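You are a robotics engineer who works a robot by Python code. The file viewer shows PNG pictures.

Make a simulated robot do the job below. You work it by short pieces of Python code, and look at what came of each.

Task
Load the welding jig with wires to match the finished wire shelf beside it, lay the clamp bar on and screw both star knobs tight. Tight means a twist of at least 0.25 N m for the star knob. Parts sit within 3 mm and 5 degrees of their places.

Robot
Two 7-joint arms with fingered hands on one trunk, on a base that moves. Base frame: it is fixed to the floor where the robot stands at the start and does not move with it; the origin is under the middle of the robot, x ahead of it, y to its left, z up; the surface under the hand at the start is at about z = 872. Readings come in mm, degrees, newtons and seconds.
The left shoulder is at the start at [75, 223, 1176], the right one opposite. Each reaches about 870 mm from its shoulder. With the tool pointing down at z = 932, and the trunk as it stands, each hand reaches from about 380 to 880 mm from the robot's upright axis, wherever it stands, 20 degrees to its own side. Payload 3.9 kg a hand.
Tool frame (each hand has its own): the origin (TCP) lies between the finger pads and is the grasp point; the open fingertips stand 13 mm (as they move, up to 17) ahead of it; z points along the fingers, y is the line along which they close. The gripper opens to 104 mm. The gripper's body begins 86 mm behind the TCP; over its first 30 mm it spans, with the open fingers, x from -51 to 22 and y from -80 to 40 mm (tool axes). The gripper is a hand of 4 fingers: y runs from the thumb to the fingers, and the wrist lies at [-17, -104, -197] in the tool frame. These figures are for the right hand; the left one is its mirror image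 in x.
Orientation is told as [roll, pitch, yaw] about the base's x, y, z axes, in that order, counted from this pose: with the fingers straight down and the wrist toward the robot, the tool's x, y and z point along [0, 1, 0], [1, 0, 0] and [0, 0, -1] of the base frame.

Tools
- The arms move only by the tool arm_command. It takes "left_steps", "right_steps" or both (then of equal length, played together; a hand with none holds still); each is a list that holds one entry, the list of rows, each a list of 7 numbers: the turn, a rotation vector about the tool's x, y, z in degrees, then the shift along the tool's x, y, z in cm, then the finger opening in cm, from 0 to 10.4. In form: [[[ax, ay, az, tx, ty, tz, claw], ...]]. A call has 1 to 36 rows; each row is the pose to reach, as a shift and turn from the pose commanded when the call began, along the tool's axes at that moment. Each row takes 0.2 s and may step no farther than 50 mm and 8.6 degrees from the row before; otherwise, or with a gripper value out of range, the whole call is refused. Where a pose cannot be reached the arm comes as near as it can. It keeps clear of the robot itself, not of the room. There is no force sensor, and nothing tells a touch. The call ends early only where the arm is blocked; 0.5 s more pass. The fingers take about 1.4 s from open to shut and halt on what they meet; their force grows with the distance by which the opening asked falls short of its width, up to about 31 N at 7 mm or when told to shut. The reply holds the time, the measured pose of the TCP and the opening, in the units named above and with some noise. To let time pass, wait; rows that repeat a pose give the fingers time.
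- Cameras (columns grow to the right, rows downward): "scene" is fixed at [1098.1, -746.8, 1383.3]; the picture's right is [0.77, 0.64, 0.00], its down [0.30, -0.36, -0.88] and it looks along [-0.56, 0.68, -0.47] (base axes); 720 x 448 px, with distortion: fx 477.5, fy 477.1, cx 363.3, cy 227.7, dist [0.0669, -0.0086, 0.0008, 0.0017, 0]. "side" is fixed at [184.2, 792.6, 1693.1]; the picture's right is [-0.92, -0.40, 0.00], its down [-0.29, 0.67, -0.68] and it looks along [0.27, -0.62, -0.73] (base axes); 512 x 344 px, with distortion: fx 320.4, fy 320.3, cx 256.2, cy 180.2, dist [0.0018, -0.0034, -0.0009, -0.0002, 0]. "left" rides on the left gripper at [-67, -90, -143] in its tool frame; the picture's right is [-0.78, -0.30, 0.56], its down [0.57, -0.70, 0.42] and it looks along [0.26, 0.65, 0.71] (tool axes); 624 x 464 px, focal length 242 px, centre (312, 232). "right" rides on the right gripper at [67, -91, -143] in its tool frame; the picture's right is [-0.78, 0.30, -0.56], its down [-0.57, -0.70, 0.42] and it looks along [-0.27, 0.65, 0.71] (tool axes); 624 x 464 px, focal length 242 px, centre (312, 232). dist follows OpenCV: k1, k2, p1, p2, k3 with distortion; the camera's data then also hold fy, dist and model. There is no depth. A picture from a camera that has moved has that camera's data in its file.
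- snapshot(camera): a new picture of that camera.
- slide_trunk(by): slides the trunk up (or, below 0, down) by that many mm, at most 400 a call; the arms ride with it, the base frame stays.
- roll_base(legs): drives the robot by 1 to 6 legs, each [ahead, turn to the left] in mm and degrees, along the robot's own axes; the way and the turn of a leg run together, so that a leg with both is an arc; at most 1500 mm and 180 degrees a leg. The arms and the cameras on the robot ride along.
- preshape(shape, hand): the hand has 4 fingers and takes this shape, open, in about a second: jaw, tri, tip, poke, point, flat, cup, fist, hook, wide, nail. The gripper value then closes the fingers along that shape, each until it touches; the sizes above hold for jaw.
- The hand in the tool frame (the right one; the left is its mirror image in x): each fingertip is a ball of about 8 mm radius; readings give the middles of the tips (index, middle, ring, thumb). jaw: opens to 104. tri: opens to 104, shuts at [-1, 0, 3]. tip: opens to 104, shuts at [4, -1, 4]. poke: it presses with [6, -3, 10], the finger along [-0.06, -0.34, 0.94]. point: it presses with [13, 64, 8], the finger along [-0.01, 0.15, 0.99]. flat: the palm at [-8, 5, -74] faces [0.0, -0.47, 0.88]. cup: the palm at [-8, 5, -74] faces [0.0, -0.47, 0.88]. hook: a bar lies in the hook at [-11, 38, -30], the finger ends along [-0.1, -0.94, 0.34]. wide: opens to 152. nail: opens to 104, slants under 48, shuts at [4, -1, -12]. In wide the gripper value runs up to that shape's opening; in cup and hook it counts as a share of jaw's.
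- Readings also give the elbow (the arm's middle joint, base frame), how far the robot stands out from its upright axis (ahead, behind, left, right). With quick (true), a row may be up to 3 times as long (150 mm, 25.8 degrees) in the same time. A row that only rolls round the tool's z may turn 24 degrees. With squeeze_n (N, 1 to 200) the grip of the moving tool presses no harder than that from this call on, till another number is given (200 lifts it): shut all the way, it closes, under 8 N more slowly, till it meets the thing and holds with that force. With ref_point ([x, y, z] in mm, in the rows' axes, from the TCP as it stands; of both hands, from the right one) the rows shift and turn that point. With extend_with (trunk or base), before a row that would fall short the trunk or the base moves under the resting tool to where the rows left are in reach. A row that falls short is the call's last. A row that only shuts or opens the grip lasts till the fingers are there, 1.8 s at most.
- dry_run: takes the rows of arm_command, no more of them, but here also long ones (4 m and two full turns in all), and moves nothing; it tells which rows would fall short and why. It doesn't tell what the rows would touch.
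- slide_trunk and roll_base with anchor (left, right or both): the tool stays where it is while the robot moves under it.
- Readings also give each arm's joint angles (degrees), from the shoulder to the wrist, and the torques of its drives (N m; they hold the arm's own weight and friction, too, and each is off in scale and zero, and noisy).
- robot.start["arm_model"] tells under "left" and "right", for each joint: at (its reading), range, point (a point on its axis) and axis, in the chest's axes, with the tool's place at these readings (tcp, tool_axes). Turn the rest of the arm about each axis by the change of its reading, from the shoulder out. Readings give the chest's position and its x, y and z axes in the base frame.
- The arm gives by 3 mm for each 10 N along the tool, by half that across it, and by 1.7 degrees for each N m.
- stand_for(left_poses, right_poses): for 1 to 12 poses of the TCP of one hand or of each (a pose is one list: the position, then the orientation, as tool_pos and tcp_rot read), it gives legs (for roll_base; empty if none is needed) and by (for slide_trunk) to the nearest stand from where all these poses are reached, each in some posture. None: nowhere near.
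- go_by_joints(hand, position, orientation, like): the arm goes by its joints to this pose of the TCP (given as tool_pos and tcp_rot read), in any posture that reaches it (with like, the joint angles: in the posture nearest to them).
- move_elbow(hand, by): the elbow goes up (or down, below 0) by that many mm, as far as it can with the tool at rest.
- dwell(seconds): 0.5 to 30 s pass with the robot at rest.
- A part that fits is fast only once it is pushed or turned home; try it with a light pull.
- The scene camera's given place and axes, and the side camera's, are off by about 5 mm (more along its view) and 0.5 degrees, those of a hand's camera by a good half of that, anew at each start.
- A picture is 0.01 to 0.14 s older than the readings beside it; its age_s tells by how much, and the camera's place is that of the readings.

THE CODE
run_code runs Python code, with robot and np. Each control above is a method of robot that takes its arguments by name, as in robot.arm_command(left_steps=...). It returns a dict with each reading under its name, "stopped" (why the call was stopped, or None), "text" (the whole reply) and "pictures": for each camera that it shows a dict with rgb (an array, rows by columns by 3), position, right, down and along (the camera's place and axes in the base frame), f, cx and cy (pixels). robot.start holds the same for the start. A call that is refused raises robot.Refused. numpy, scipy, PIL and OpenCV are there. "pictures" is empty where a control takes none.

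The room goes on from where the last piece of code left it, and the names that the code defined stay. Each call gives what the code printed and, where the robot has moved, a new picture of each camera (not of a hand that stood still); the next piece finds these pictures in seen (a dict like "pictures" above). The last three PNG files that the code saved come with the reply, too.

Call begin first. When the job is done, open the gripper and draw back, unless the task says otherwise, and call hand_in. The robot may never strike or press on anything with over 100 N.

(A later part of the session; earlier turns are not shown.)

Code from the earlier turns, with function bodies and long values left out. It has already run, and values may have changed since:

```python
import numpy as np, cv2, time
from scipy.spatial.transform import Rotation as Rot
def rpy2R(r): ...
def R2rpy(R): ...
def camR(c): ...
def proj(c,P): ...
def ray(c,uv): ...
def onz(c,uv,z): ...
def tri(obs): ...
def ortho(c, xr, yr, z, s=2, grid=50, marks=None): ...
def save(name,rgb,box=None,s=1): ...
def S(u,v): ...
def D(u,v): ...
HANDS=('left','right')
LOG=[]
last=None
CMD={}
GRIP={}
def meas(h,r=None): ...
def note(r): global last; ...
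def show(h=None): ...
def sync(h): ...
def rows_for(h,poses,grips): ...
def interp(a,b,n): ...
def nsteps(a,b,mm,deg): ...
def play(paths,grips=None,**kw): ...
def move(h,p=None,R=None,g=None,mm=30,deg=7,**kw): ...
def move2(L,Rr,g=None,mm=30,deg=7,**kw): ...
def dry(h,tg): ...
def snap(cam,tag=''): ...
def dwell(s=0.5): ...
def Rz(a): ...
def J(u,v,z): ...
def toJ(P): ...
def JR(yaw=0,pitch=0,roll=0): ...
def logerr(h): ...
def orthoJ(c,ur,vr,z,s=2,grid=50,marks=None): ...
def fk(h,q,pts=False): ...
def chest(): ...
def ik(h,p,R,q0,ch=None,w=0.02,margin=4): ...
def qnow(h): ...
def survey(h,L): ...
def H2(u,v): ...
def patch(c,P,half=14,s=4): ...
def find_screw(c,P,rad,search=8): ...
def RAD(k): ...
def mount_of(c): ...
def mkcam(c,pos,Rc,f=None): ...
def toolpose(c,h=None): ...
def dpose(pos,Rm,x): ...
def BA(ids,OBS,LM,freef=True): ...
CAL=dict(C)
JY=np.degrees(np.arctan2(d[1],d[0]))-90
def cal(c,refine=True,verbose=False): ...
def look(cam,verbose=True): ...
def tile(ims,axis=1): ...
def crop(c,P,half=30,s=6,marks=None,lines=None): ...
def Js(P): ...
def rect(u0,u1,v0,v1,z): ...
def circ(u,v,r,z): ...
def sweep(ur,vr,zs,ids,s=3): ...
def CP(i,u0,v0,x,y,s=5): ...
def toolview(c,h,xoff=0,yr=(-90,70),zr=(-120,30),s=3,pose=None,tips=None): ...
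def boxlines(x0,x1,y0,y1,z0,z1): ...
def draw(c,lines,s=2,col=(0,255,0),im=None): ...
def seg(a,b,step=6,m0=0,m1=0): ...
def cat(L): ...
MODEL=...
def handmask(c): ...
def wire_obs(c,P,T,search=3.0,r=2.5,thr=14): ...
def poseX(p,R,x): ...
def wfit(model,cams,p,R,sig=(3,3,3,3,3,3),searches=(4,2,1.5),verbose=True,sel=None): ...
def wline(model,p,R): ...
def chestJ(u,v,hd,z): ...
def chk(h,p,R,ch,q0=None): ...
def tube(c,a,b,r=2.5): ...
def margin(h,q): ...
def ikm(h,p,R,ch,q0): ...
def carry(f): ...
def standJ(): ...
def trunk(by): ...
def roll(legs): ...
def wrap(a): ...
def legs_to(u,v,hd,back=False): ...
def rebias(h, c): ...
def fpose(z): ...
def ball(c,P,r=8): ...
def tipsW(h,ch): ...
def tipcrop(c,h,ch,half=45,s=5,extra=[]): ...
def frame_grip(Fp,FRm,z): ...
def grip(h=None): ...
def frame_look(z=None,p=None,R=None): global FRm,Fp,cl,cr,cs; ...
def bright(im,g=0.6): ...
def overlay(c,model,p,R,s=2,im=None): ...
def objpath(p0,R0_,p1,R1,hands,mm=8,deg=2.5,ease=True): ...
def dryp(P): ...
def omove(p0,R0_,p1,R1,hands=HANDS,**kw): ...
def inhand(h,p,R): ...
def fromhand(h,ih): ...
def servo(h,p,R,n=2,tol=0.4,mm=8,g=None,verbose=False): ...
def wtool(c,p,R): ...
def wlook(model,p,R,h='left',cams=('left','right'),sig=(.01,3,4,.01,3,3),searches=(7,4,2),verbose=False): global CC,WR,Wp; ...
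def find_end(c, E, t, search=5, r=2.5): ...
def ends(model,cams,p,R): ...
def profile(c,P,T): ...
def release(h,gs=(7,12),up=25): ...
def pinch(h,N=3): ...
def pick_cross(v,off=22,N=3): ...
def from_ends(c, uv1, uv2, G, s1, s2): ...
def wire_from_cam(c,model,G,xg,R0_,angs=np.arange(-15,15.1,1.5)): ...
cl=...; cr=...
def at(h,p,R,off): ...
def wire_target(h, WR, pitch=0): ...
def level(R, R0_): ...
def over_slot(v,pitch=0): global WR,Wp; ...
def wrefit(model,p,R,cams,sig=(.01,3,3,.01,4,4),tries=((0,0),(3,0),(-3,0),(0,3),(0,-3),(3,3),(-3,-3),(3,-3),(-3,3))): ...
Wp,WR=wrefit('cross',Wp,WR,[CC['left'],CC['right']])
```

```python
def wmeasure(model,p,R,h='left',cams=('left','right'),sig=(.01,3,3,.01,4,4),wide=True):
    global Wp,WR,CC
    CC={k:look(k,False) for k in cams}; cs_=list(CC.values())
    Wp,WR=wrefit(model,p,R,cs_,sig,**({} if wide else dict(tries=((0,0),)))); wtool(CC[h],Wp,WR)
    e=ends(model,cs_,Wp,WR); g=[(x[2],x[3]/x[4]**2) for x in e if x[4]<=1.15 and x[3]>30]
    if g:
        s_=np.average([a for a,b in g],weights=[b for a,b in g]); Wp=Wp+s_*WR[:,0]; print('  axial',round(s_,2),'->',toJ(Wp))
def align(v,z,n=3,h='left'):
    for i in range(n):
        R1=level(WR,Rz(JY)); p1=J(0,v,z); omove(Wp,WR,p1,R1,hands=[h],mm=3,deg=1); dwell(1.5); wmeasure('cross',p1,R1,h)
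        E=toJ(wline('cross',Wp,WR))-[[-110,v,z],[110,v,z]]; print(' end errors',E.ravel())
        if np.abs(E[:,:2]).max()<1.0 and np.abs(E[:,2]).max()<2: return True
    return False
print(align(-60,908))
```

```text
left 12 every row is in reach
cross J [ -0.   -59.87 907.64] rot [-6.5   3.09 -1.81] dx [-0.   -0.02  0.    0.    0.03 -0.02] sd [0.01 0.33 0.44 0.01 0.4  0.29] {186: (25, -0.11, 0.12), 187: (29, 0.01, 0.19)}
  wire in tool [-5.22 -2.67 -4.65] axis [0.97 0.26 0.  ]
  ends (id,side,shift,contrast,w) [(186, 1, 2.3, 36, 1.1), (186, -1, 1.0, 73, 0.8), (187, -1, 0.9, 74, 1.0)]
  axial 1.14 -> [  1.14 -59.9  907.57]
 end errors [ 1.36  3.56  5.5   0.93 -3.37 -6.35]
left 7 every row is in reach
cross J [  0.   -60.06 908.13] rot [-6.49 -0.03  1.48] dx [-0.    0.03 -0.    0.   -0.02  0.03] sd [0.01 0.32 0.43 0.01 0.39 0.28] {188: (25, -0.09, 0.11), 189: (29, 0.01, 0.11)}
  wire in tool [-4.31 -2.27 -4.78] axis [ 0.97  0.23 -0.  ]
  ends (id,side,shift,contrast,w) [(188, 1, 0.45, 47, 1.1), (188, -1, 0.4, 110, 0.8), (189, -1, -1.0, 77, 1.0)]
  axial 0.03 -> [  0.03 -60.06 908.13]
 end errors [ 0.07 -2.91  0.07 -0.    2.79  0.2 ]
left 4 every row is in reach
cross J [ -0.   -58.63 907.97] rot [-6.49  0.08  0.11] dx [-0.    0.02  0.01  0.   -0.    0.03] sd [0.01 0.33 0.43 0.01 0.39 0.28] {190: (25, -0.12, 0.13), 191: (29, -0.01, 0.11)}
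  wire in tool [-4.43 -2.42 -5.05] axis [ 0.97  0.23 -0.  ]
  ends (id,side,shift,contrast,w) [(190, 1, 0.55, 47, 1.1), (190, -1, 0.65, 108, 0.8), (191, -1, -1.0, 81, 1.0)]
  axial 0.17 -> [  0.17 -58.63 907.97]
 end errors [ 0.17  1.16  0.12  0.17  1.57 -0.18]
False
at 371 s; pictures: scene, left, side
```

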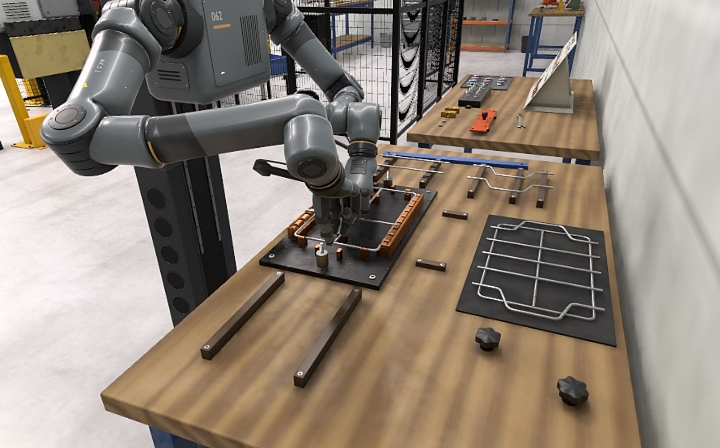

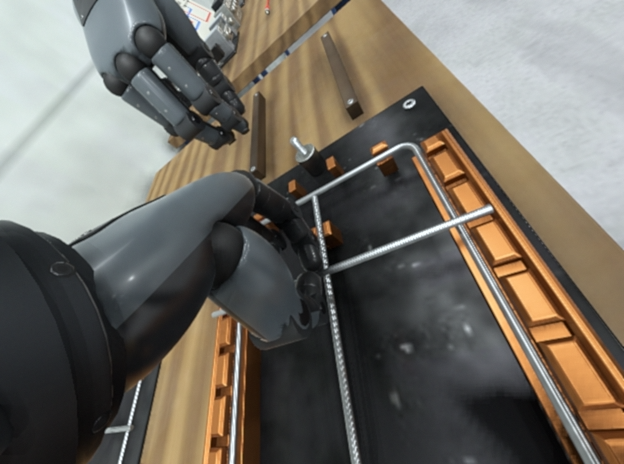

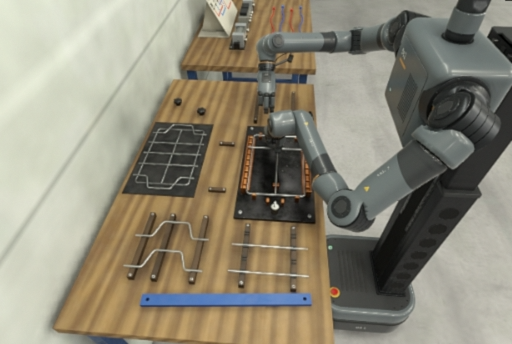

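```python
def drop_in(v,z=898.5,h='left'):
    R1=level(WR,Rz(JY)); p1=J(0,v,z); omove(Wp,WR,p1,R1,hands=[h],mm=3,deg=1); dwell(0.7); wmeasure('cross',p1,R1,h,wide=False)
    E=toJ(wline('cross',Wp,WR))-[[-110,v,z],[110,v,z]]; print(' end errors',E.ravel(),'TCP',toJ(CC[h]['true'][0]))
    return np.abs(E[:,:2]).max()<1.5 and np.abs(E[:,2]).max()<2.5
ok=drop_in(-60); print(ok)
if ok:
    release('left',gs=(7,13),up=30); dwell(); wmeasure('cross',J(0,-60,897),Rz(JY),wide=False)
```

```text
left 7 every row is in reach
cross J [ -0.   -60.79 899.15] rot [-6.48 -0.79 -0.3 ] dx [ 0.    0.02 -0.01 -0.    0.01  0.03] sd [0.01 0.3  0.43 0.01 0.39 0.26] {192: (26, -0.05, 0.11), 193: (29, -0.0, 0.1)}
  wire in tool [-3.54 -2.49 -5.46] axis [ 0.97  0.23 -0.01]
  ends (id,side,shift,contrast,w) [(192, 1, -0.6, 47, 1.1), (192, -1, -0.5, 132, 0.8), (193, -1, -0.55, 113, 1.0)]
  axial -0.53 -> [ -0.53 -60.79 899.15]
 end errors [-0.51 -0.22 -0.87 -0.54 -1.36  2.16] TCP [  4.01 -62.39 893.69]
True
cross J [ -0.   -60.14 896.35] rot [-0.    0.37 -0.01] dx [-0.    0.01 -0.03  0.    0.02  0.02] sd [0.01 0.41 0.44 0.01 0.44 0.39] {194: (25, -0.01, 0.09), 195: (38, 0.03, 0.11)}
  wire in tool [-2.98 -2.65 27.97] axis [0.97 0.23 0.01]
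  ends (id,side,shift,contrast,w) [(194, -1, -0.8, 131, 0.8), (195, -1, -0.7, 117, 1.0)]
  axial -0.76 -> [ -0.76 -60.14 896.36]
at 378 s; pictures: scene, left, side
```

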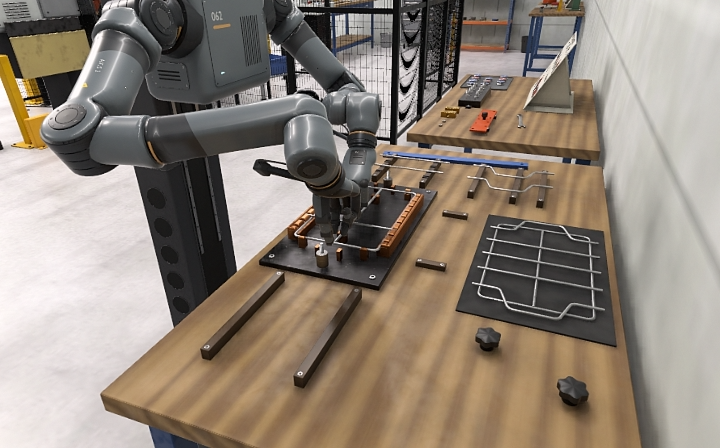

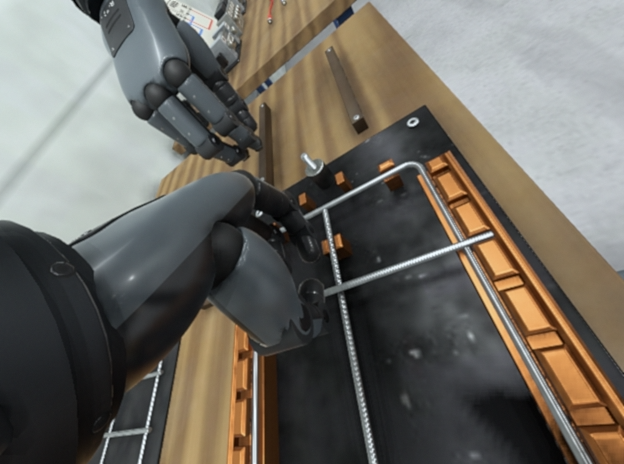

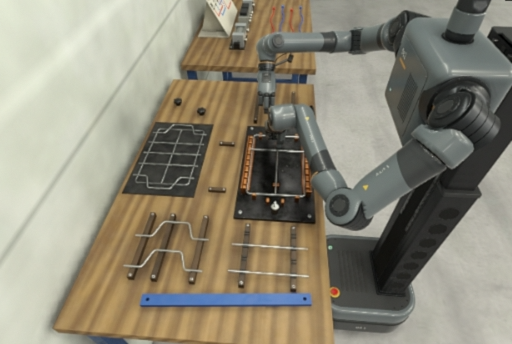

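```python
def pick_nail(v,pitch=0):
    global Wp,WR
    Rg=Rot.from_rotvec(Rz(JY)@np.radians([-pitch,0,0])).as_matrix()@JR(-75); pw=J(10.2,v,881); pg=at('left',pw,Rg,[-4.3,-2,-4])
    p=CMD['left'][0].copy(); p[2]=950; move('left',p,mm=15)
    move('left',pg+[0,0,70],Rg,g=16,mm=35); move('left',pg+[0,0,15],mm=15)
    servo('left',pg,Rg,n=3,tol=0.6,mm=5)
    play({'left':[CMD['left']]*6},{'left':0},squeeze_n=5); print(last['left_gripper_width'],last['left_fingertips'][0],last['left_fingertips'][3])
    move('left',CMD['left'][0]+[0,0,14],mm=3); dwell(3); print(last['left_gripper_width'],last['left_fingertips'][0],last['left_fingertips'][3])
    wmeasure('cross',pw+[0,0,15.5],Rz(JY),cams=('left','scene','side'),sig=(.01,1,1,.01,3,3))
    save('a.png',tile([crop(CC['scene'],J(10,v,890),50,6,marks=wline('cross',Wp,WR)),overlay(CC['left'],'cross',Wp,WR,3)[450:1150,550:1550]]))
pick_nail(339.4)
```

```text
servo left err J [-0.1  -0.06  0.29] rot [0.06 0.05 0.02] screws 2
0.3 [-8.3, 5.6, -12.4] [0.4, -9.3, -13.0]
0.3 [-8.3, 5.6, -12.4] [0.4, -9.3, -13.0]
cross J [ 10.2  338.81 897.22] rot [0.02 0.49 0.71] dx [ 0.   -0.01  0.12 -0.    0.08 -0.01] sd [0.01 0.34 0.41 0.01 0.36 0.29] {198: (24, -0.14, 0.17), 199: (38, 0.13, 0.48), 200: (25, 0.54, 0.54)}
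  wire in tool [-4.92 -2.54 -5.66] axis [0.97 0.25 0.01]
  ends (id,side,shift,contrast,w) [(198, 1, 0.2, 30, 1.1), (198, -1, 0.7, 59, 0.8), (199, 1, 0.35, 33, 2.1), (200, 1, 0.8, 46, 2.1), (200, -1, 2.1, 30, 2.1)]
  axial 0.7 -> [ 10.9  338.82 897.21]
at 392 s; pictures: scene, left, side, a.png
```

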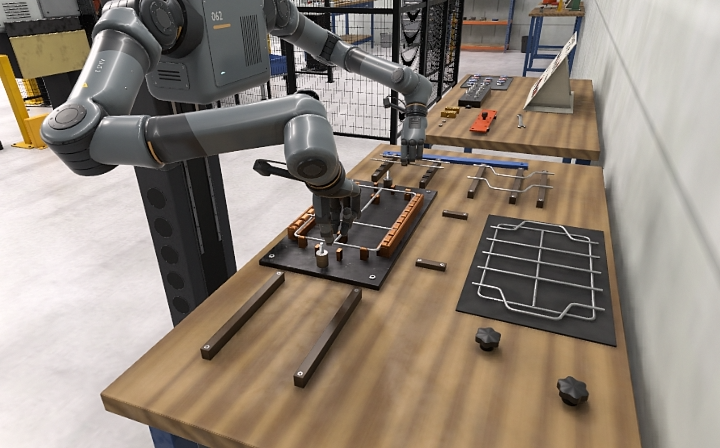

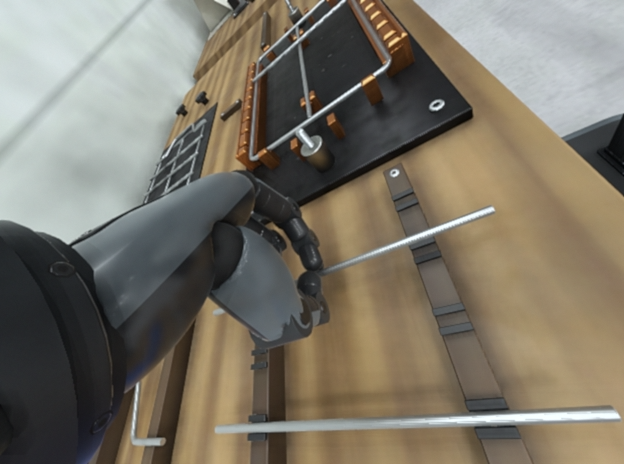

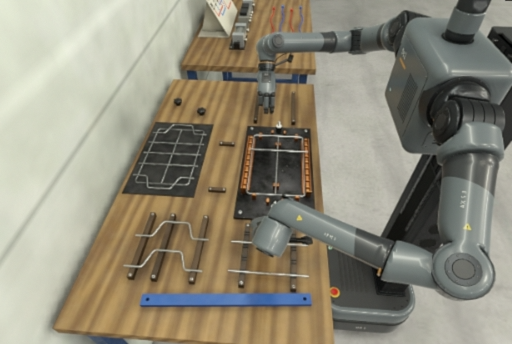

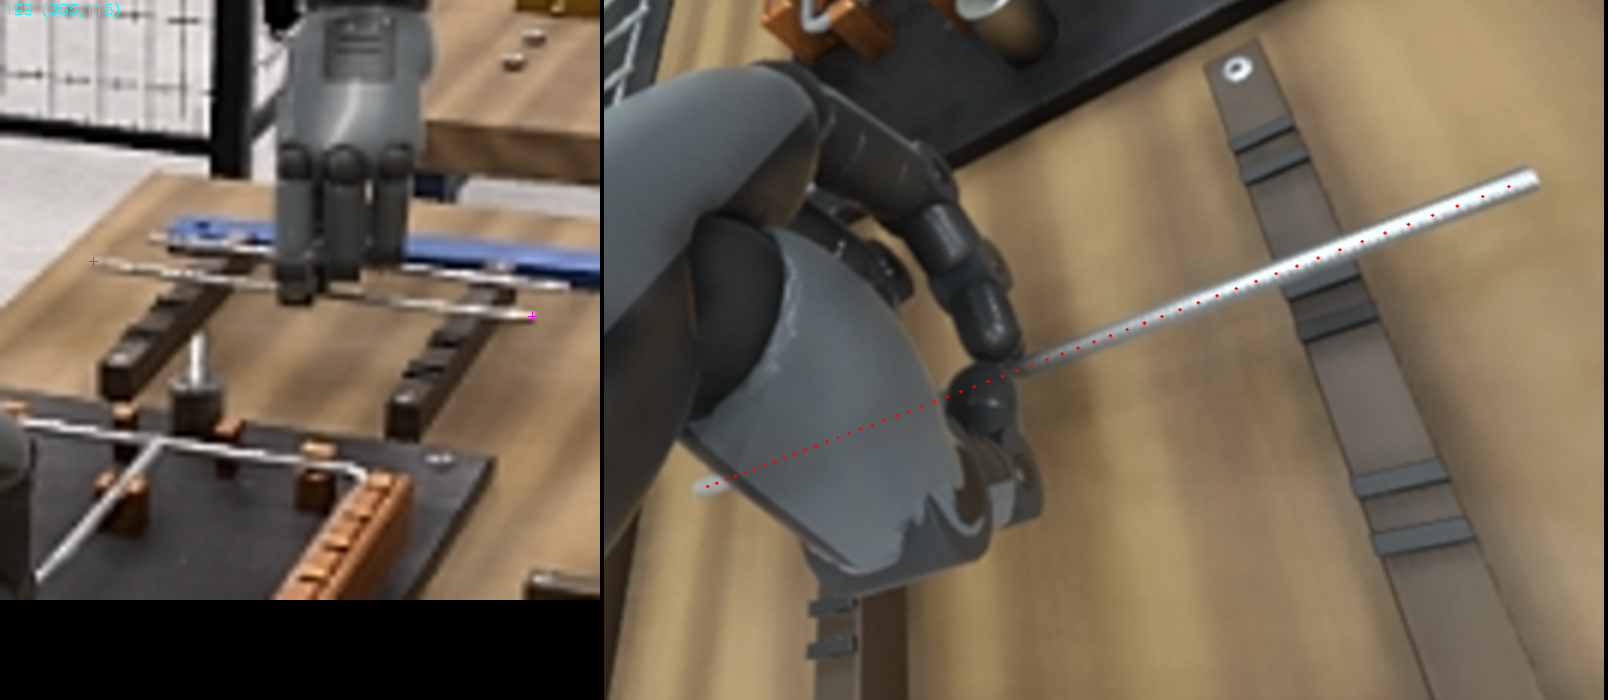

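```python
def over_slot(v,pitch=0):
    R1=wire_target('left',WR,pitch); p1=Wp.copy(); p1[2]=945
    omove(Wp,WR,p1,R1,hands=['left'],mm=10,deg=3); p2=J(0,v,945); omove(p1,R1,p2,R1,hands=['left'],mm=20)
    p3=J(0,v,914); omove(p2,R1,p3,R1,hands=['left'],mm=8); dwell(1.5); print('tool rpy J',R2rpy(CMD['left'][1])-[0,0,JY])
    wmeasure('cross',p3,R1)
move('right',J(40,-170,965),JR(90,0))
over_slot(0)
ok=align(0,908); print(ok)
```

```text
left 9 every row is in reach
left 27 every row is in reach
left 7 every row is in reach
tool rpy J [  0.48  -0.12 -75.71]
cross J [ -0.     5.81 922.51] rot [ 0.13 -4.85  0.37] dx [-0.    0.2   0.31 -0.   -0.24  0.18] sd [0.01 2.49 1.75 0.01 2.29 3.31] {202: (25, -0.01, 0.1)}
  wire in tool [ -2.32  -7.46 -14.17] axis [ 0.97  0.24 -0.07]
  ends (id,side,shift,contrast,w) [(201, 1, -3.35, 44, 1.1), (201, -1, -3.1, 39, 0.8), (202, -1, 0.35, 31, 1.0)]
  axial -2.34 -> [ -2.33   5.79 922.31]
left 10 every row is in reach
cross J [ -0.    10.67 919.22] rot [ 0.43 -5.73 -0.97] dx [-0.    1.56  2.21 -0.   -1.82  1.19] sd [0.01 1.87 1.4  0.01 1.69 2.38] {203: (1, -0.0, 0.0), 204: (24, -0.06, 0.13)}
  wire in tool [ -2.56 -18.92 -25.41] axis [ 0.95  0.25 -0.18]
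  ends (id,side,shift,contrast,w) [(203, -1, 3.6, 63, 0.8), (204, -1, 4.4, 70, 1.1)]
  axial 3.9 -> [  3.88  10.6  919.61]
 end errors [ 4.44 12.46  0.63  3.31  8.75 22.59]
left 10 every row is in reach
no obs
cross J [ -0.     4.88 917.69] rot [ 0.92 -4.81 -5.85] dx [-0.    0.09  0.51 -0.   -0.67 -0.12] sd [0.01 0.7  1.07 0.01 0.96 0.75] {205: (2, 0.01, 0.02), 206: (13, 0.01, 0.63)}
  wire in tool [  0.85 -22.56 -32.32] axis [ 0.9   0.35 -0.25]
  ends (id,side,shift,contrast,w) [(205, -1, 3.3, 65, 0.8), (206, -1, -2.2, 41, 1.1)]
  axial 1.92 -> [  1.91   4.69 917.85]
 end errors [ 2.87 15.87  0.63  0.95 -6.49 19.07]
left 13 every row is in reach
OFF left 16.1 1.1
clock: 414.3
left_tool_pos: [459.9, -14.6, 887.3]
left_tcp_rot: [-13.6, 3.1, -50.9]
left_gripper_width: 0.3
left_shape: nail
left_fingertips: [[-7.2, 0.7, -14.2], [10.1, -2.7, -54.6], [30.3, -4.3, -62.8], [0.9, -7.9, -16.3]]
left_joint angles: [32.6, 24.1, -54.6, 100.4, 56.4, -64.2, -3.5]
left_joint torques: [1.35, -1.23, -2.92, -0.63, 0.99, -0.96, -0.27]
left_elbow: [151.7, 285.1, 1078.0]
right_tool_pos: [545.6, -141.6, 965.0]
right_tcp_rot: [0.2, -0.1, 108.7]
right_gripper_width: 21.8
right_shape: tri
right_fingertips: [[7.0, 19.0, 3.4], [-10.9, 19.1, 3.8], [-30.2, -7.2, -54.3], [-0.4, -19.8
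Traceback (most recent call last):
  File "code65", line 9, in <module>
    ok=align(0,908); print(ok)
  File "code62", line 11, in align
    R1=level(WR,Rz(JY)); p1=J(0,v,z); omove(Wp,WR,p1,R1,hands=[h],mm=3,deg=1); dwell(1.5); wmeasure('cross',p1,R1,h)
                                      ~~~~~^^^^^^^^^^^^^^^^^^^^^^^^^^^^^^^^^^
  File "code40", line 19, in omove
    P=objpath(p0,R0_,p1,R1,hands,**kw); dryp(P); return play(P)
                                                        ~~~~^^^
RuntimeError: move fell short
at 414 s; pictures: scene, right, left, side
```

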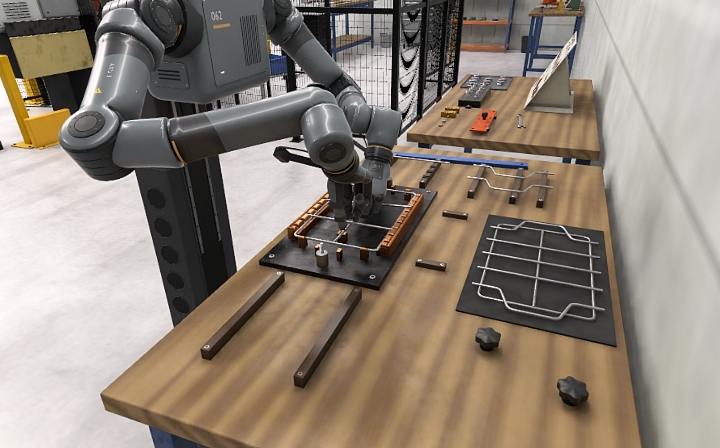

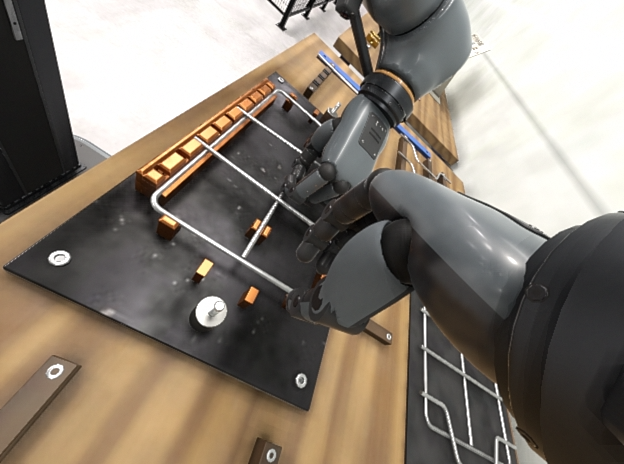

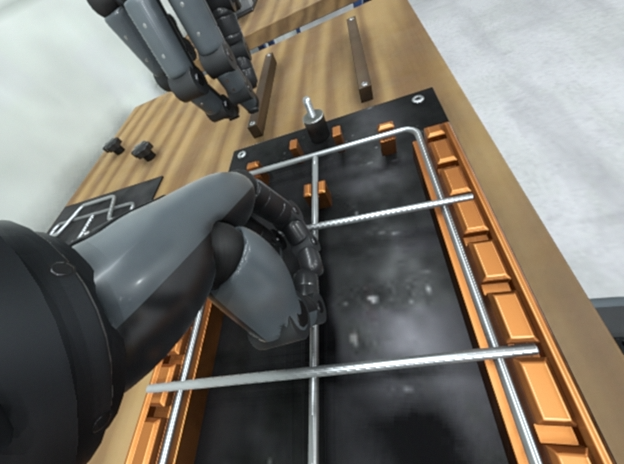

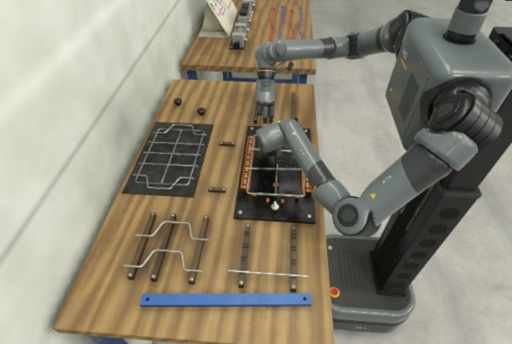

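```python
move('left',CMD['left'][0]+[0,0,70],mm=12); dwell(); sync('left'); show('left')
move('left',J(-10,130,975),JR(-80),g=16); dwell()
cl=look('left'); rebias('left',cl); cr=look('right'); cs=look('scene')
for i in (201,202,203): print(i,LOG[i]['cam'],toJ(LOG[i]['tool']['left'][0]))
save('a.png',tile([LOG[201]['rgb'],LOG[202]['rgb']]))
save('b.png',tile([orthoJ(cl,(-130,130),(-190,190),896.5,3,20),orthoJ(cr,(-130,130),(-190,190),896.5,3,20)],0))
```

```text
OFF left 15.8 1.0
clock: 416.0
left_tool_pos: [457.4, -16.3, 941.8]
left_tcp_rot: [-14.4, 3.7, -51.0]
left_gripper_width: 0.3
left_shape: nail
left_fingertips: [[-6.0, 2.1, -12.4], [10.1, -2.7, -54.6], [30.3, -4.3, -62.8], [-0.2, -7.7, -13.6]]
left_joint angles: [35.0, 25.7, -51.6, 107.3, 58.4, -70.6, 1.6]
left_joint torques: [18.42, -0.83, 6.58, 5.06, -0.44, 0.66, -0.07]
left_elbow: [164.8, 296.9, 1088.5]
right_tool_pos: [546.9, -143.3, 964.4]
right_tcp_rot: [0.3, -0.2, 108.7]
right_gripper_width: 21.8
right_shape: tri
right_fingertips: [[7.0, 19.0, 3.4], [-10.9, 19.1, 3.8], [-30.2, -7.2, -54.3], [-0.4, -19.8,
Traceback (most recent call last):
  File "code66", line 2, in <module>
    move('left',CMD['left'][0]+[0,0,70],mm=12); dwell(); sync('left'); show('left')
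    ~~~~^^^^^^^^^^^^^^^^^^^^^^^^^^^^^^^^^^^^^^
RuntimeError: move fell short
at 416 s; pictures: scene, left, side
```

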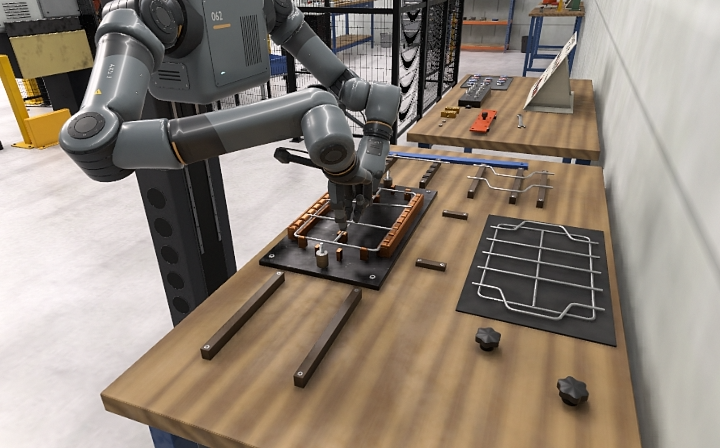

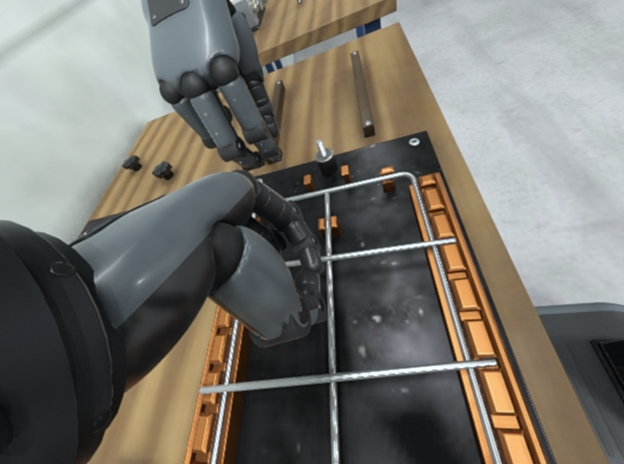

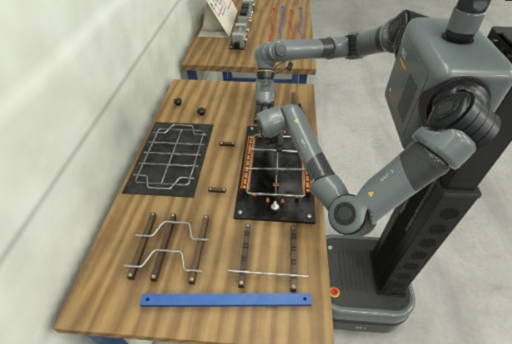

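```python
move('left',CMD['left'][0]+[0,0,25],mm=12)
move('left',J(-10,130,975),JR(-80),g=16); dwell()
cl=look('left'); rebias('left',cl); cr=look('right'); cs=look('scene')
for i in (201,202,203): print(i,LOG[i]['cam'],toJ(LOG[i]['tool']['left'][0]))
save('a.png',tile([LOG[201]['rgb'],LOG[202]['rgb']]))
save('b.png',tile([orthoJ(cl,(-130,130),(-190,190),896.5,3,20),orthoJ(cr,(-130,130),(-190,190),896.5,3,20)],0))
```

```text
img 207 left screws ['A', 'B', 'C', 'D', 's0', 's1', 'f0', 'f1'] corr [-0.14 -0.63 -0.71  0.02  0.13 -0.02] true-cmd(J) [-0.72 -1.32  0.09] [0.27 0.1  0.09]
img 208 right screws ['A', 'B', 'C', 'D', 'r0', 'r1', 's3', 'f0', 'f1'] corr [ 0.83 -0.4  -0.32  0.14  0.16 -0.2 ] true-cmd(J) [ 1.2  -1.33 -0.62] [ 0.23  0.26 -0.29]
201 left [  4.76  -1.34 908.5 ]
202 right [  4.76  -1.34 908.5 ]
203 left [  4.52  -7.6  894.  ]
at 419 s; pictures: scene, left, side, a.png, b.png
```

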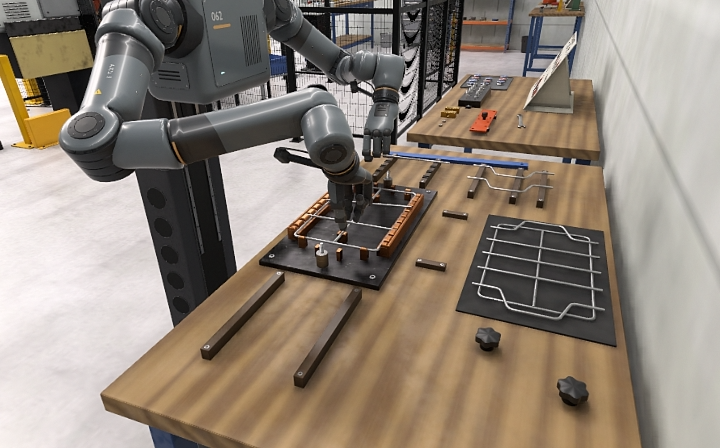

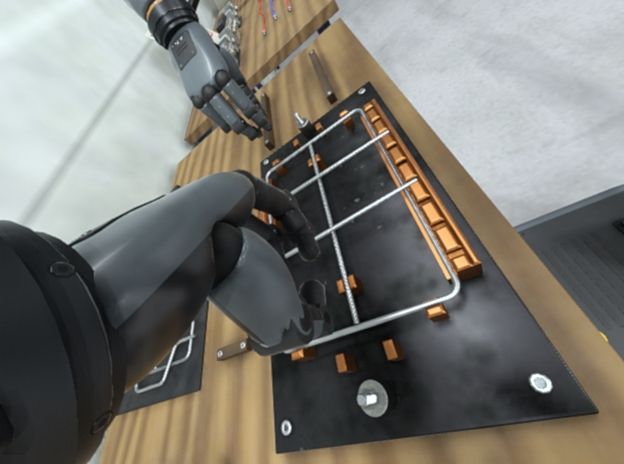

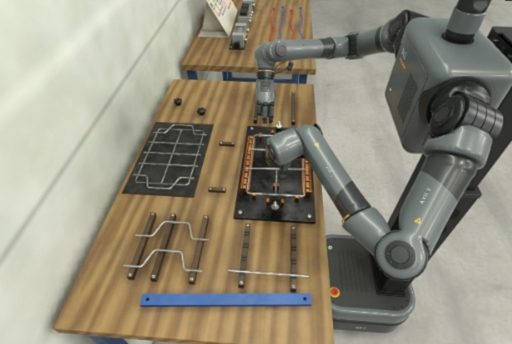

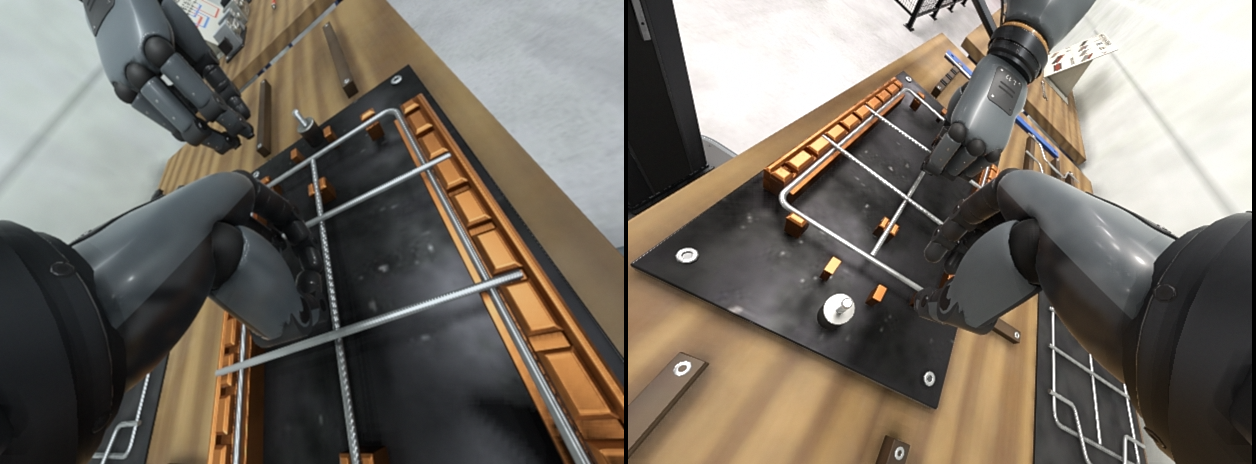

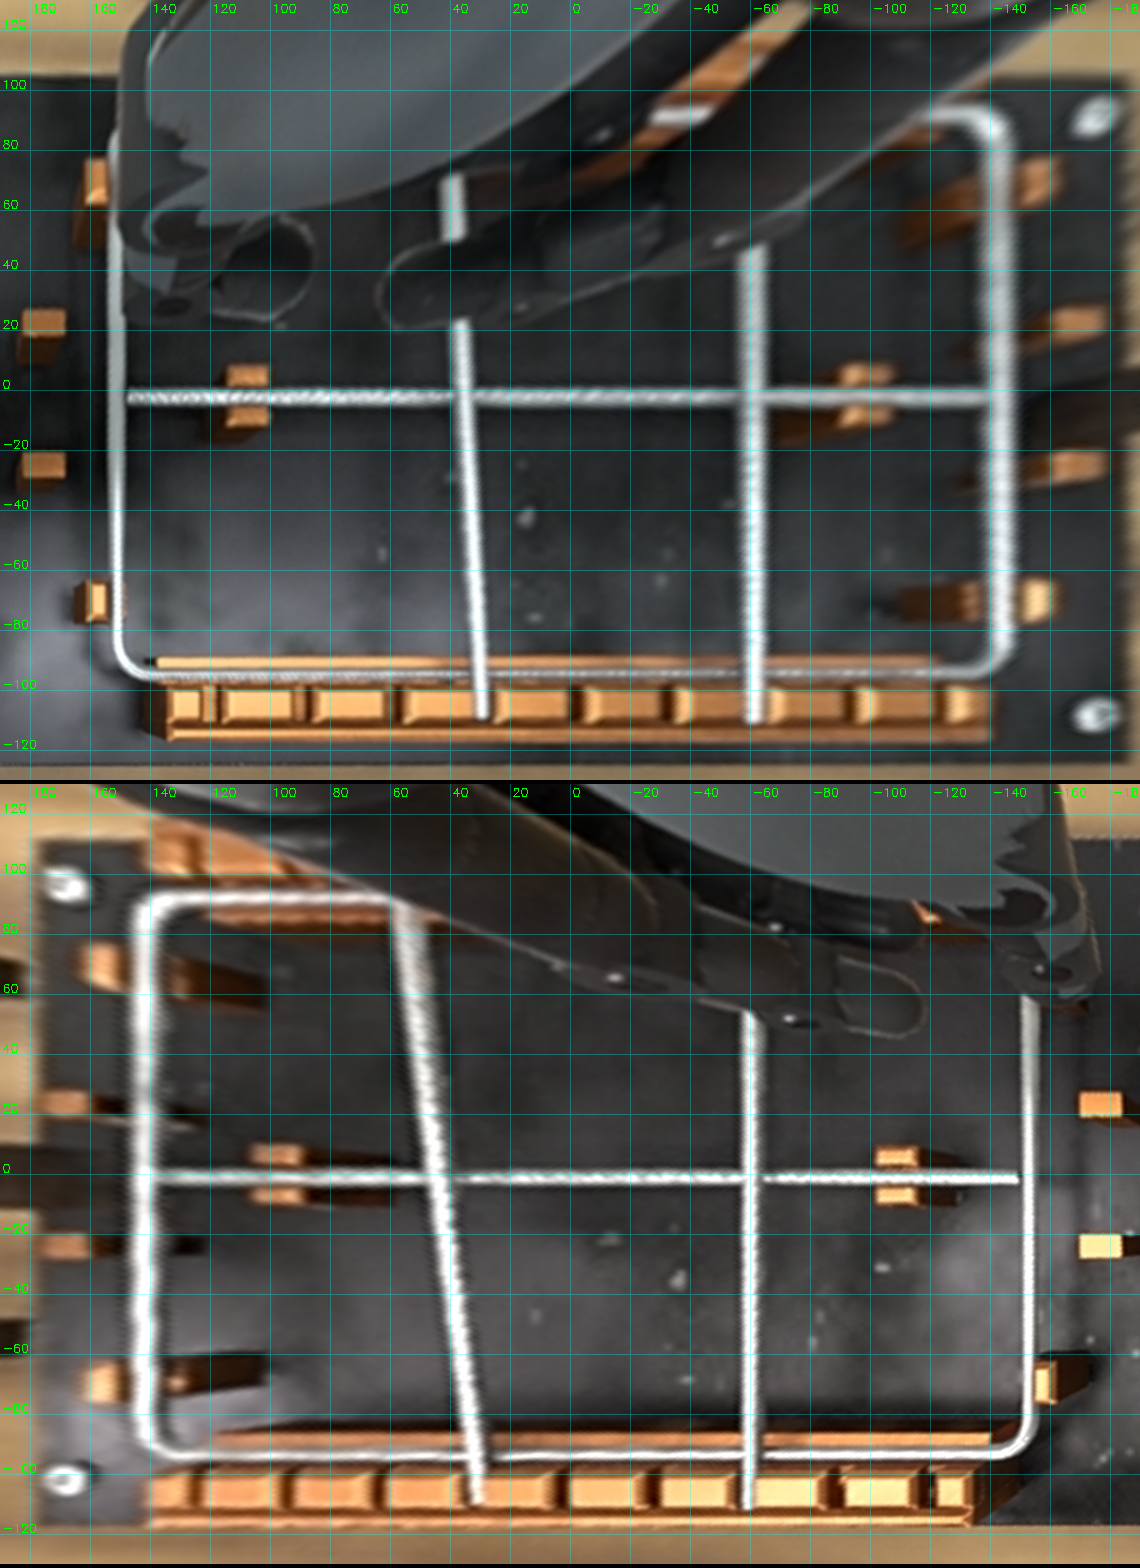

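```python
cams=[CAL[201],CAL[202],cl,cr,cs]
Wp,WR=wrefit('cross',J(0,39,900),Rot.from_euler('ZY',[JY+4.7,-1.8],degrees=True).as_matrix(),cams,tries=((0,0),)); e=ends('cross',cams,Wp,WR); print(toJ(wline('cross',Wp,WR)))
wfit('cross',cams,J(0,-60,896.5),Rz(JY),sig=(.01,3,3,.01,3,3)); wfit('spine',cams,J(0,0,892),Rz(JY+90),sig=(3,.01,3,3,.01,3)); wfit('frame',cams,J(0,0,892),Rz(JY))
note(robot.preshape(shape='tri',hand='left')); GRIP['left']=104
def two_grip(p,R,dz,sL=43,sR=-45):
    yaw=np.degrees(np.arctan2(R[1,0],R[0,0]))-JY
    return (p+sL*R[:,0]+[0,0,dz],JR(yaw-90)),(p+sR*R[:,0]+[0,0,dz],JR(yaw+90))
def dry2(L,Rr):
    r=robot.dry_run(left_steps=[rows_for('left',L,[14]*len(L))],right_steps=[rows_for('right',Rr,[14]*len(Rr))]); print(r['text'][:700]); return r['text'].startswith('every')
move('left',g=14); move('right',g=14)
a=two_grip(Wp,WR,45); b=two_grip(Wp,WR,-6.3); dry2([a[0],b[0]],[a[1],b[1]])
```

```text
cross J [  0.    38.56 900.33] rot [-0.02 -1.99  4.51] dx [ 0.   -0.01 -0.    0.   -0.02 -0.02] sd [0.01 0.15 0.21 0.01 0.2  0.14] {201: (48, -0.11, 0.11), 202: (28, 0.19, 0.19), 207: (29, 0.3, 0.3), 208: (45, -0.01, 0.11), 209: (30, -0.06, 0.39)}
  ends (id,side,shift,contrast,w) [(201, 1, 0.4, 41, 1.1), (201, -1, 0.7, 143, 0.8), (202, -1, -0.4, 78, 1.1), (207, -1, 0.3, 99, 0.8), (208, -1, -0.25, 102, 1.1), (209, 1, 1.2, 108, 1.7), (209, -1, -1.3, 31, 1.9)]
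[[-109.59   29.91  896.51]
 [ 109.59   47.2   904.16]]
cross J [ -0.   -60.35 896.77] rot [-0.    0.04 -0.18] dx [-0.   -0.35  0.27  0.    0.04 -0.18] sd [0.01 0.26 0.22 0.01 0.22 0.26] {201: (28, -0.32, 0.33), 202: (37, 0.1, 0.11), 207: (37, 0.3, 0.3), 208: (37, 0.02, 0.03), 209: (45, -0.27, 0.3)}
spine J [ -0.19  -0.   892.6 ] rot [ 0.    0.02 90.07] dx [-0.19 -0.    0.6  -0.02  0.    0.07] sd [0.19 0.01 0.52 0.3  0.01 0.11] {201: (33, 0.66, 0.66), 202: (32, 0.51, 0.52), 207: (54, -0.37, 0.37), 208: (54, -0.44, 0.44), 209: (25, 0.8, 0.8)}
frame J [ -0.18   0.17 892.1 ] rot [ 0.12 -0.1   0.08] dx [-0.18  0.17  0.1   0.12 -0.1   0.08] sd [0.13 0.17 0.18 0.07 0.17 0.08] {201: (70, -0.01, 0.17), 202: (81, 0.04, 0.23), 207: (94, 0.32, 0.38), 208: (98, -0.04, 0.19), 209: (114, -0.22, 0.48)}
every row is in reach
left fingertips at the last pose, as now bent (base frame): [[478.0, 42.0, 893.0], [495.0, 50.0, 893.0], [504.0, 77.0, 951.0], [473.0, 74.0, 894.0]]
right fingertips at the last pose, as now bent (base frame): [[386.0, 34.0, 891.0], [404.0, 41.0, 891.0], [430.0, 30.0, 950.0], [404.0, 12.0, 892.0]]
at 424 s; pictures: scene, right, side
```

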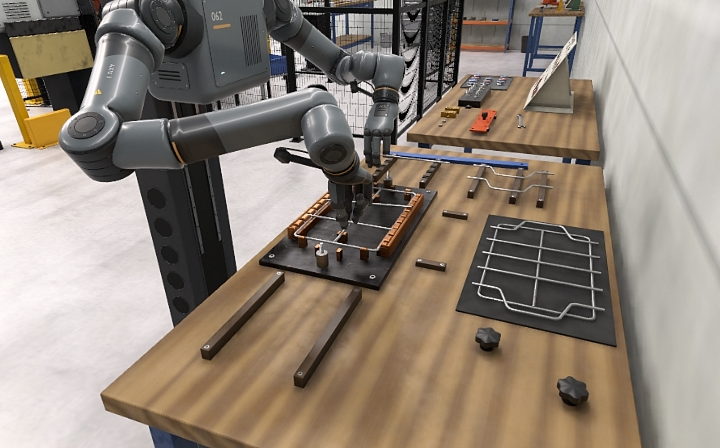

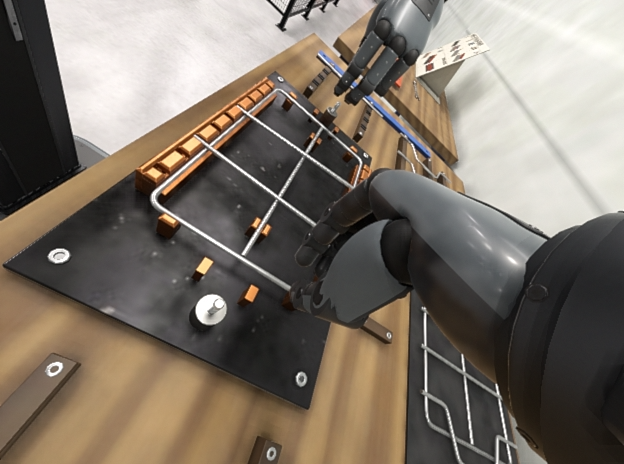

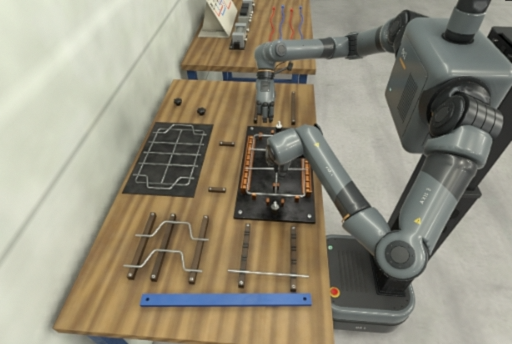

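```python
a=two_grip(Wp,WR,50,50,-54)
move2((a[0][0]+Rz(JY)@[0,70,10],a[0][1]),(a[1][0]+Rz(JY)@[0,-120,10],a[1][1]))
move2(*a,mm=20); dwell(); cl=look('left'); cr=look('right'); show()
```

```text
img 210 left screws ['A', 's0', 's1', 'f0'] corr [ 0.3   0.06 -0.17 -0.03 -0.    0.11] true-cmd(J) [0.51 0.49 1.04] [ 0.02 -0.04  0.12]
img 211 right screws ['D', 'r1', 'r3', 's1'] corr [ 0.61  0.12  0.62  0.12  0.03 -0.14] true-cmd(J) [ 1.03 -0.64  1.45] [ 0.11  0.04 -0.14]
left pos [485.5  63.3 954.5] rot [0.1, 0.1, -66.6] w 13.1 q [ 36.5  34.8 -47.2 108.1  66.7 -68.2 -25.3] elb [ 155.3  335.3 1111.6]
right pos [391.2  20.1 950.1] rot [0.1, 0.0, 113.4] w 12.0 q [ 20.5  42.2 -42.2 127.6  66.1 -73.8 -31.5] elb [ 322.7 -394.6 1095.3]
at 428 s; pictures: scene, right, left, side
```

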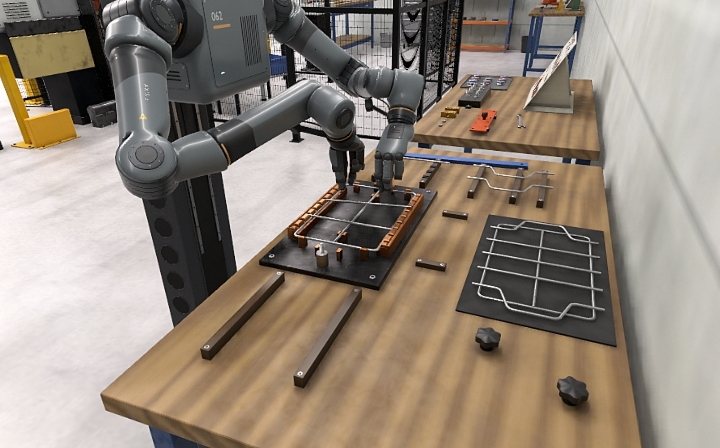

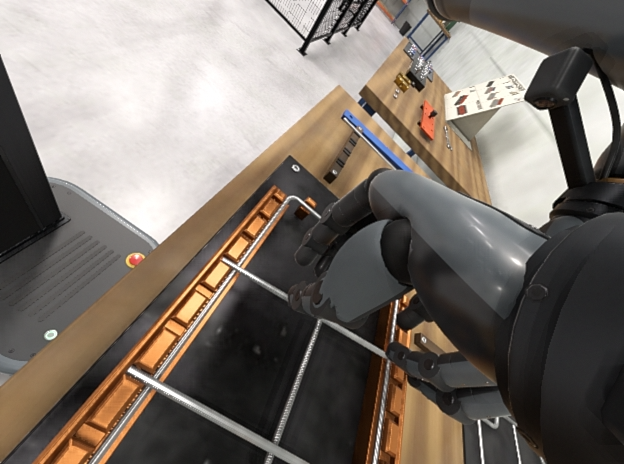

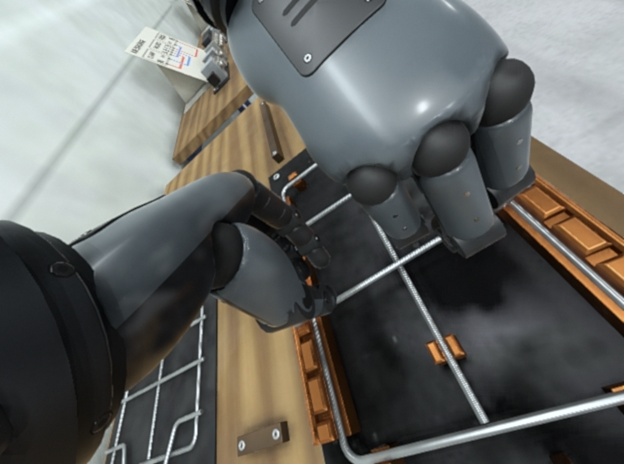

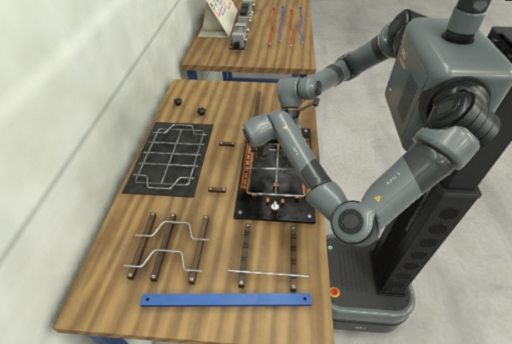

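```python
rebias('left',cl); rebias('right',cr)
def cradle2(p,R,sL,sR):
    global cl,cr
    move2(*two_grip(p,R,12,sL,sR),mm=12); tg=two_grip(p,R,-6.3,sL,sR); move2(*tg,mm=5); dwell()
    cl=look('left'); cr=look('right')
    err=max(np.linalg.norm(c['true'][0]-t[0]) for c,t in zip((cl,cr),tg))
    if err>2.5: raise RuntimeError('hand not at place')
    play({h:[CMD[h]]*3 for h in HANDS},{'left':6,'right':6}); play({h:[CMD[h]]*5 for h in HANDS},{'left':0,'right':0},squeeze_n=4); grip()
def wm2(p,R,cams=('left','right','scene')):
    global Wp,WR,CC
    CC={k:look(k,False) for k in cams}; cs_=list(CC.values())
    Wp,WR=wfit('cross',cs_,p,R,sig=(.01,2,2,.01,2,2),searches=(3,2,1.5))
    for h in HANDS:
        tp,tR=CC[h]['true']; t=WR[:,0]; q=Wp+t*((tp-Wp)@t); print('  ',h,'wire in tool',tR.T@(q-tp))
    e=ends('cross',cs_,Wp,WR); g=[(x[2],x[3]/x[4]**2) for x in e if x[4]<=1.15 and x[3]>30]
    if g:
        s_=np.average([a for a,b in g],weights=[b for a,b in g]); Wp=Wp+s_*WR[:,0]
    print('  ends J',toJ(wline('cross',Wp,WR)).ravel())
cradle2(Wp,WR,50,-54)
move2(*[(CMD[h][0]+[0,0,13],CMD[h][1]) for h in HANDS],mm=3); dwell(); wm2(Wp+[0,0,13.5],WR)
```

```text
img 212 left screws ['A', 's1', 'f0'] corr [-0.54 -0.35 -0.78 -0.1   0.04  0.09] true-cmd(J) [-0.28 -0.14 -1.07] [-0.02  0.02  0.1 ]
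img 213 right screws ['D', 'r1'] corr [ 0.43  0.27  0.28  0.03  0.01 -0.05] true-cmd(J) [ 0.39 -0.11  0.1 ] [ 0.03  0.05 -0.04]
left w 0.2 [[-6.3, 4.2, 2.8], [10.6, 2.3, 4.2], [-0.1, -8.0, 3.8]]
right w 0.1 [[7.1, 6.3, 3.6], [-11.5, 3.8, 2.2], [-0.3, -4.8, 2.5]]
cross J [ -0.    40.21 916.53] rot [-0.1  -3.12  3.97] dx [-0.    1.65  2.7   0.   -1.13 -0.55] sd [0.01 0.31 0.34 0.01 0.34 0.32] {214: (12, 0.09, 0.1), 215: (13, 0.11, 0.12), 216: (32, -0.19, 0.36)}
   left wire in tool [-0.53 -1.07 -9.92]
   right wire in tool [ 0.4   2.21 -7.6 ]
  ends (id,side,shift,contrast,w) [(214, -1, 0.2, 83, 0.8), (215, -1, 0.05, 115, 0.8), (216, 1, 2.85, 25, 1.7)]
  ends J [-109.46   32.62  910.55  109.69   47.82  922.52]
at 436 s; pictures: scene, right, left, side
```

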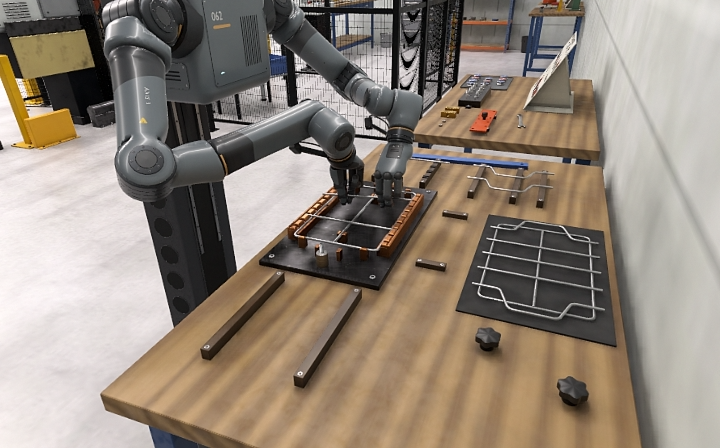

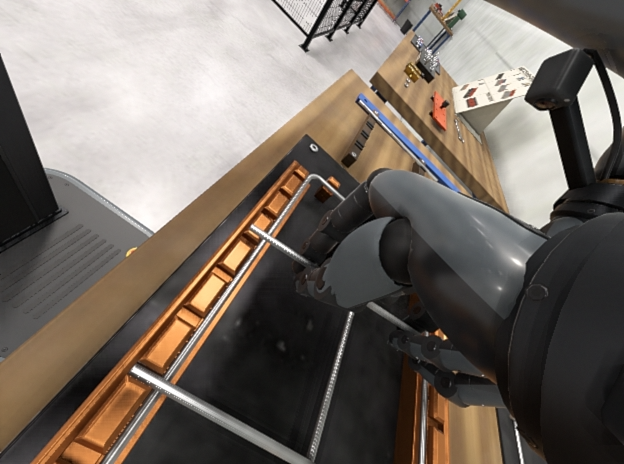

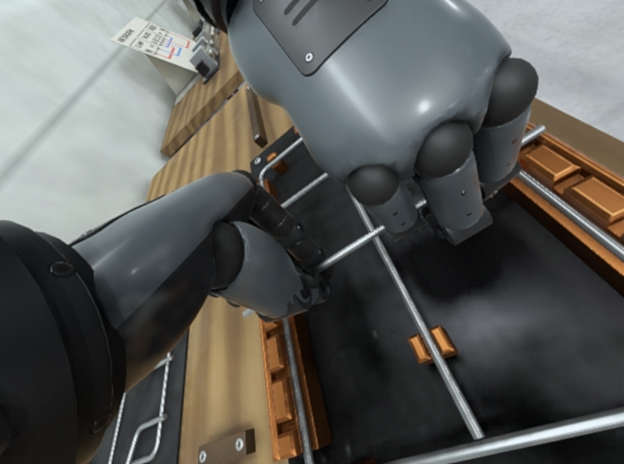

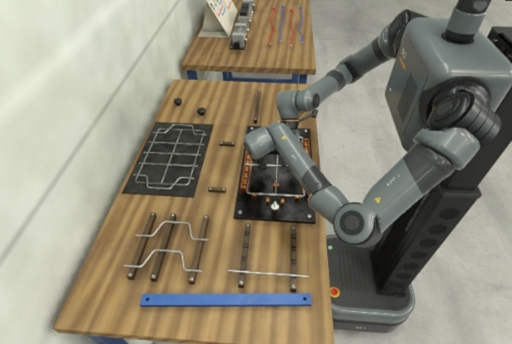

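```python
R1=level(WR,Rz(JY)); omove(Wp,WR,J(0,38,917),R1,mm=4,deg=1); omove(J(0,38,917),R1,J(0,0,909),R1,mm=6); dwell(); wm2(J(0,0,909),R1)
```

```text
left 10 every row is in reach
right 10 every row is in reach
left 12 every row is in reach
right 12 every row is in reach
cross J [ -0.     0.31 908.33] rot [ 0.01  0.3  -0.16] dx [-0.    0.31 -0.67 -0.    0.31 -0.17] sd [0.01 0.31 0.36 0.01 0.35 0.3 ] {217: (13, -0.07, 0.1), 218: (14, 0.48, 0.5), 219: (28, -0.33, 0.5)}
   left wire in tool [-0.44 -0.93 -9.89]
   right wire in tool [ 0.38  3.04 -7.93]
  ends (id,side,shift,contrast,w) [(217, -1, 0.6, 69, 0.8), (218, -1, -0.35, 138, 0.8), (219, 1, -1.25, 61, 1.6), (219, -1, 3.95, 31, 1.9)]
  ends J [-110.03    0.62  908.91  109.96    0.    907.75]
at 442 s; pictures: scene, right, left, side
```

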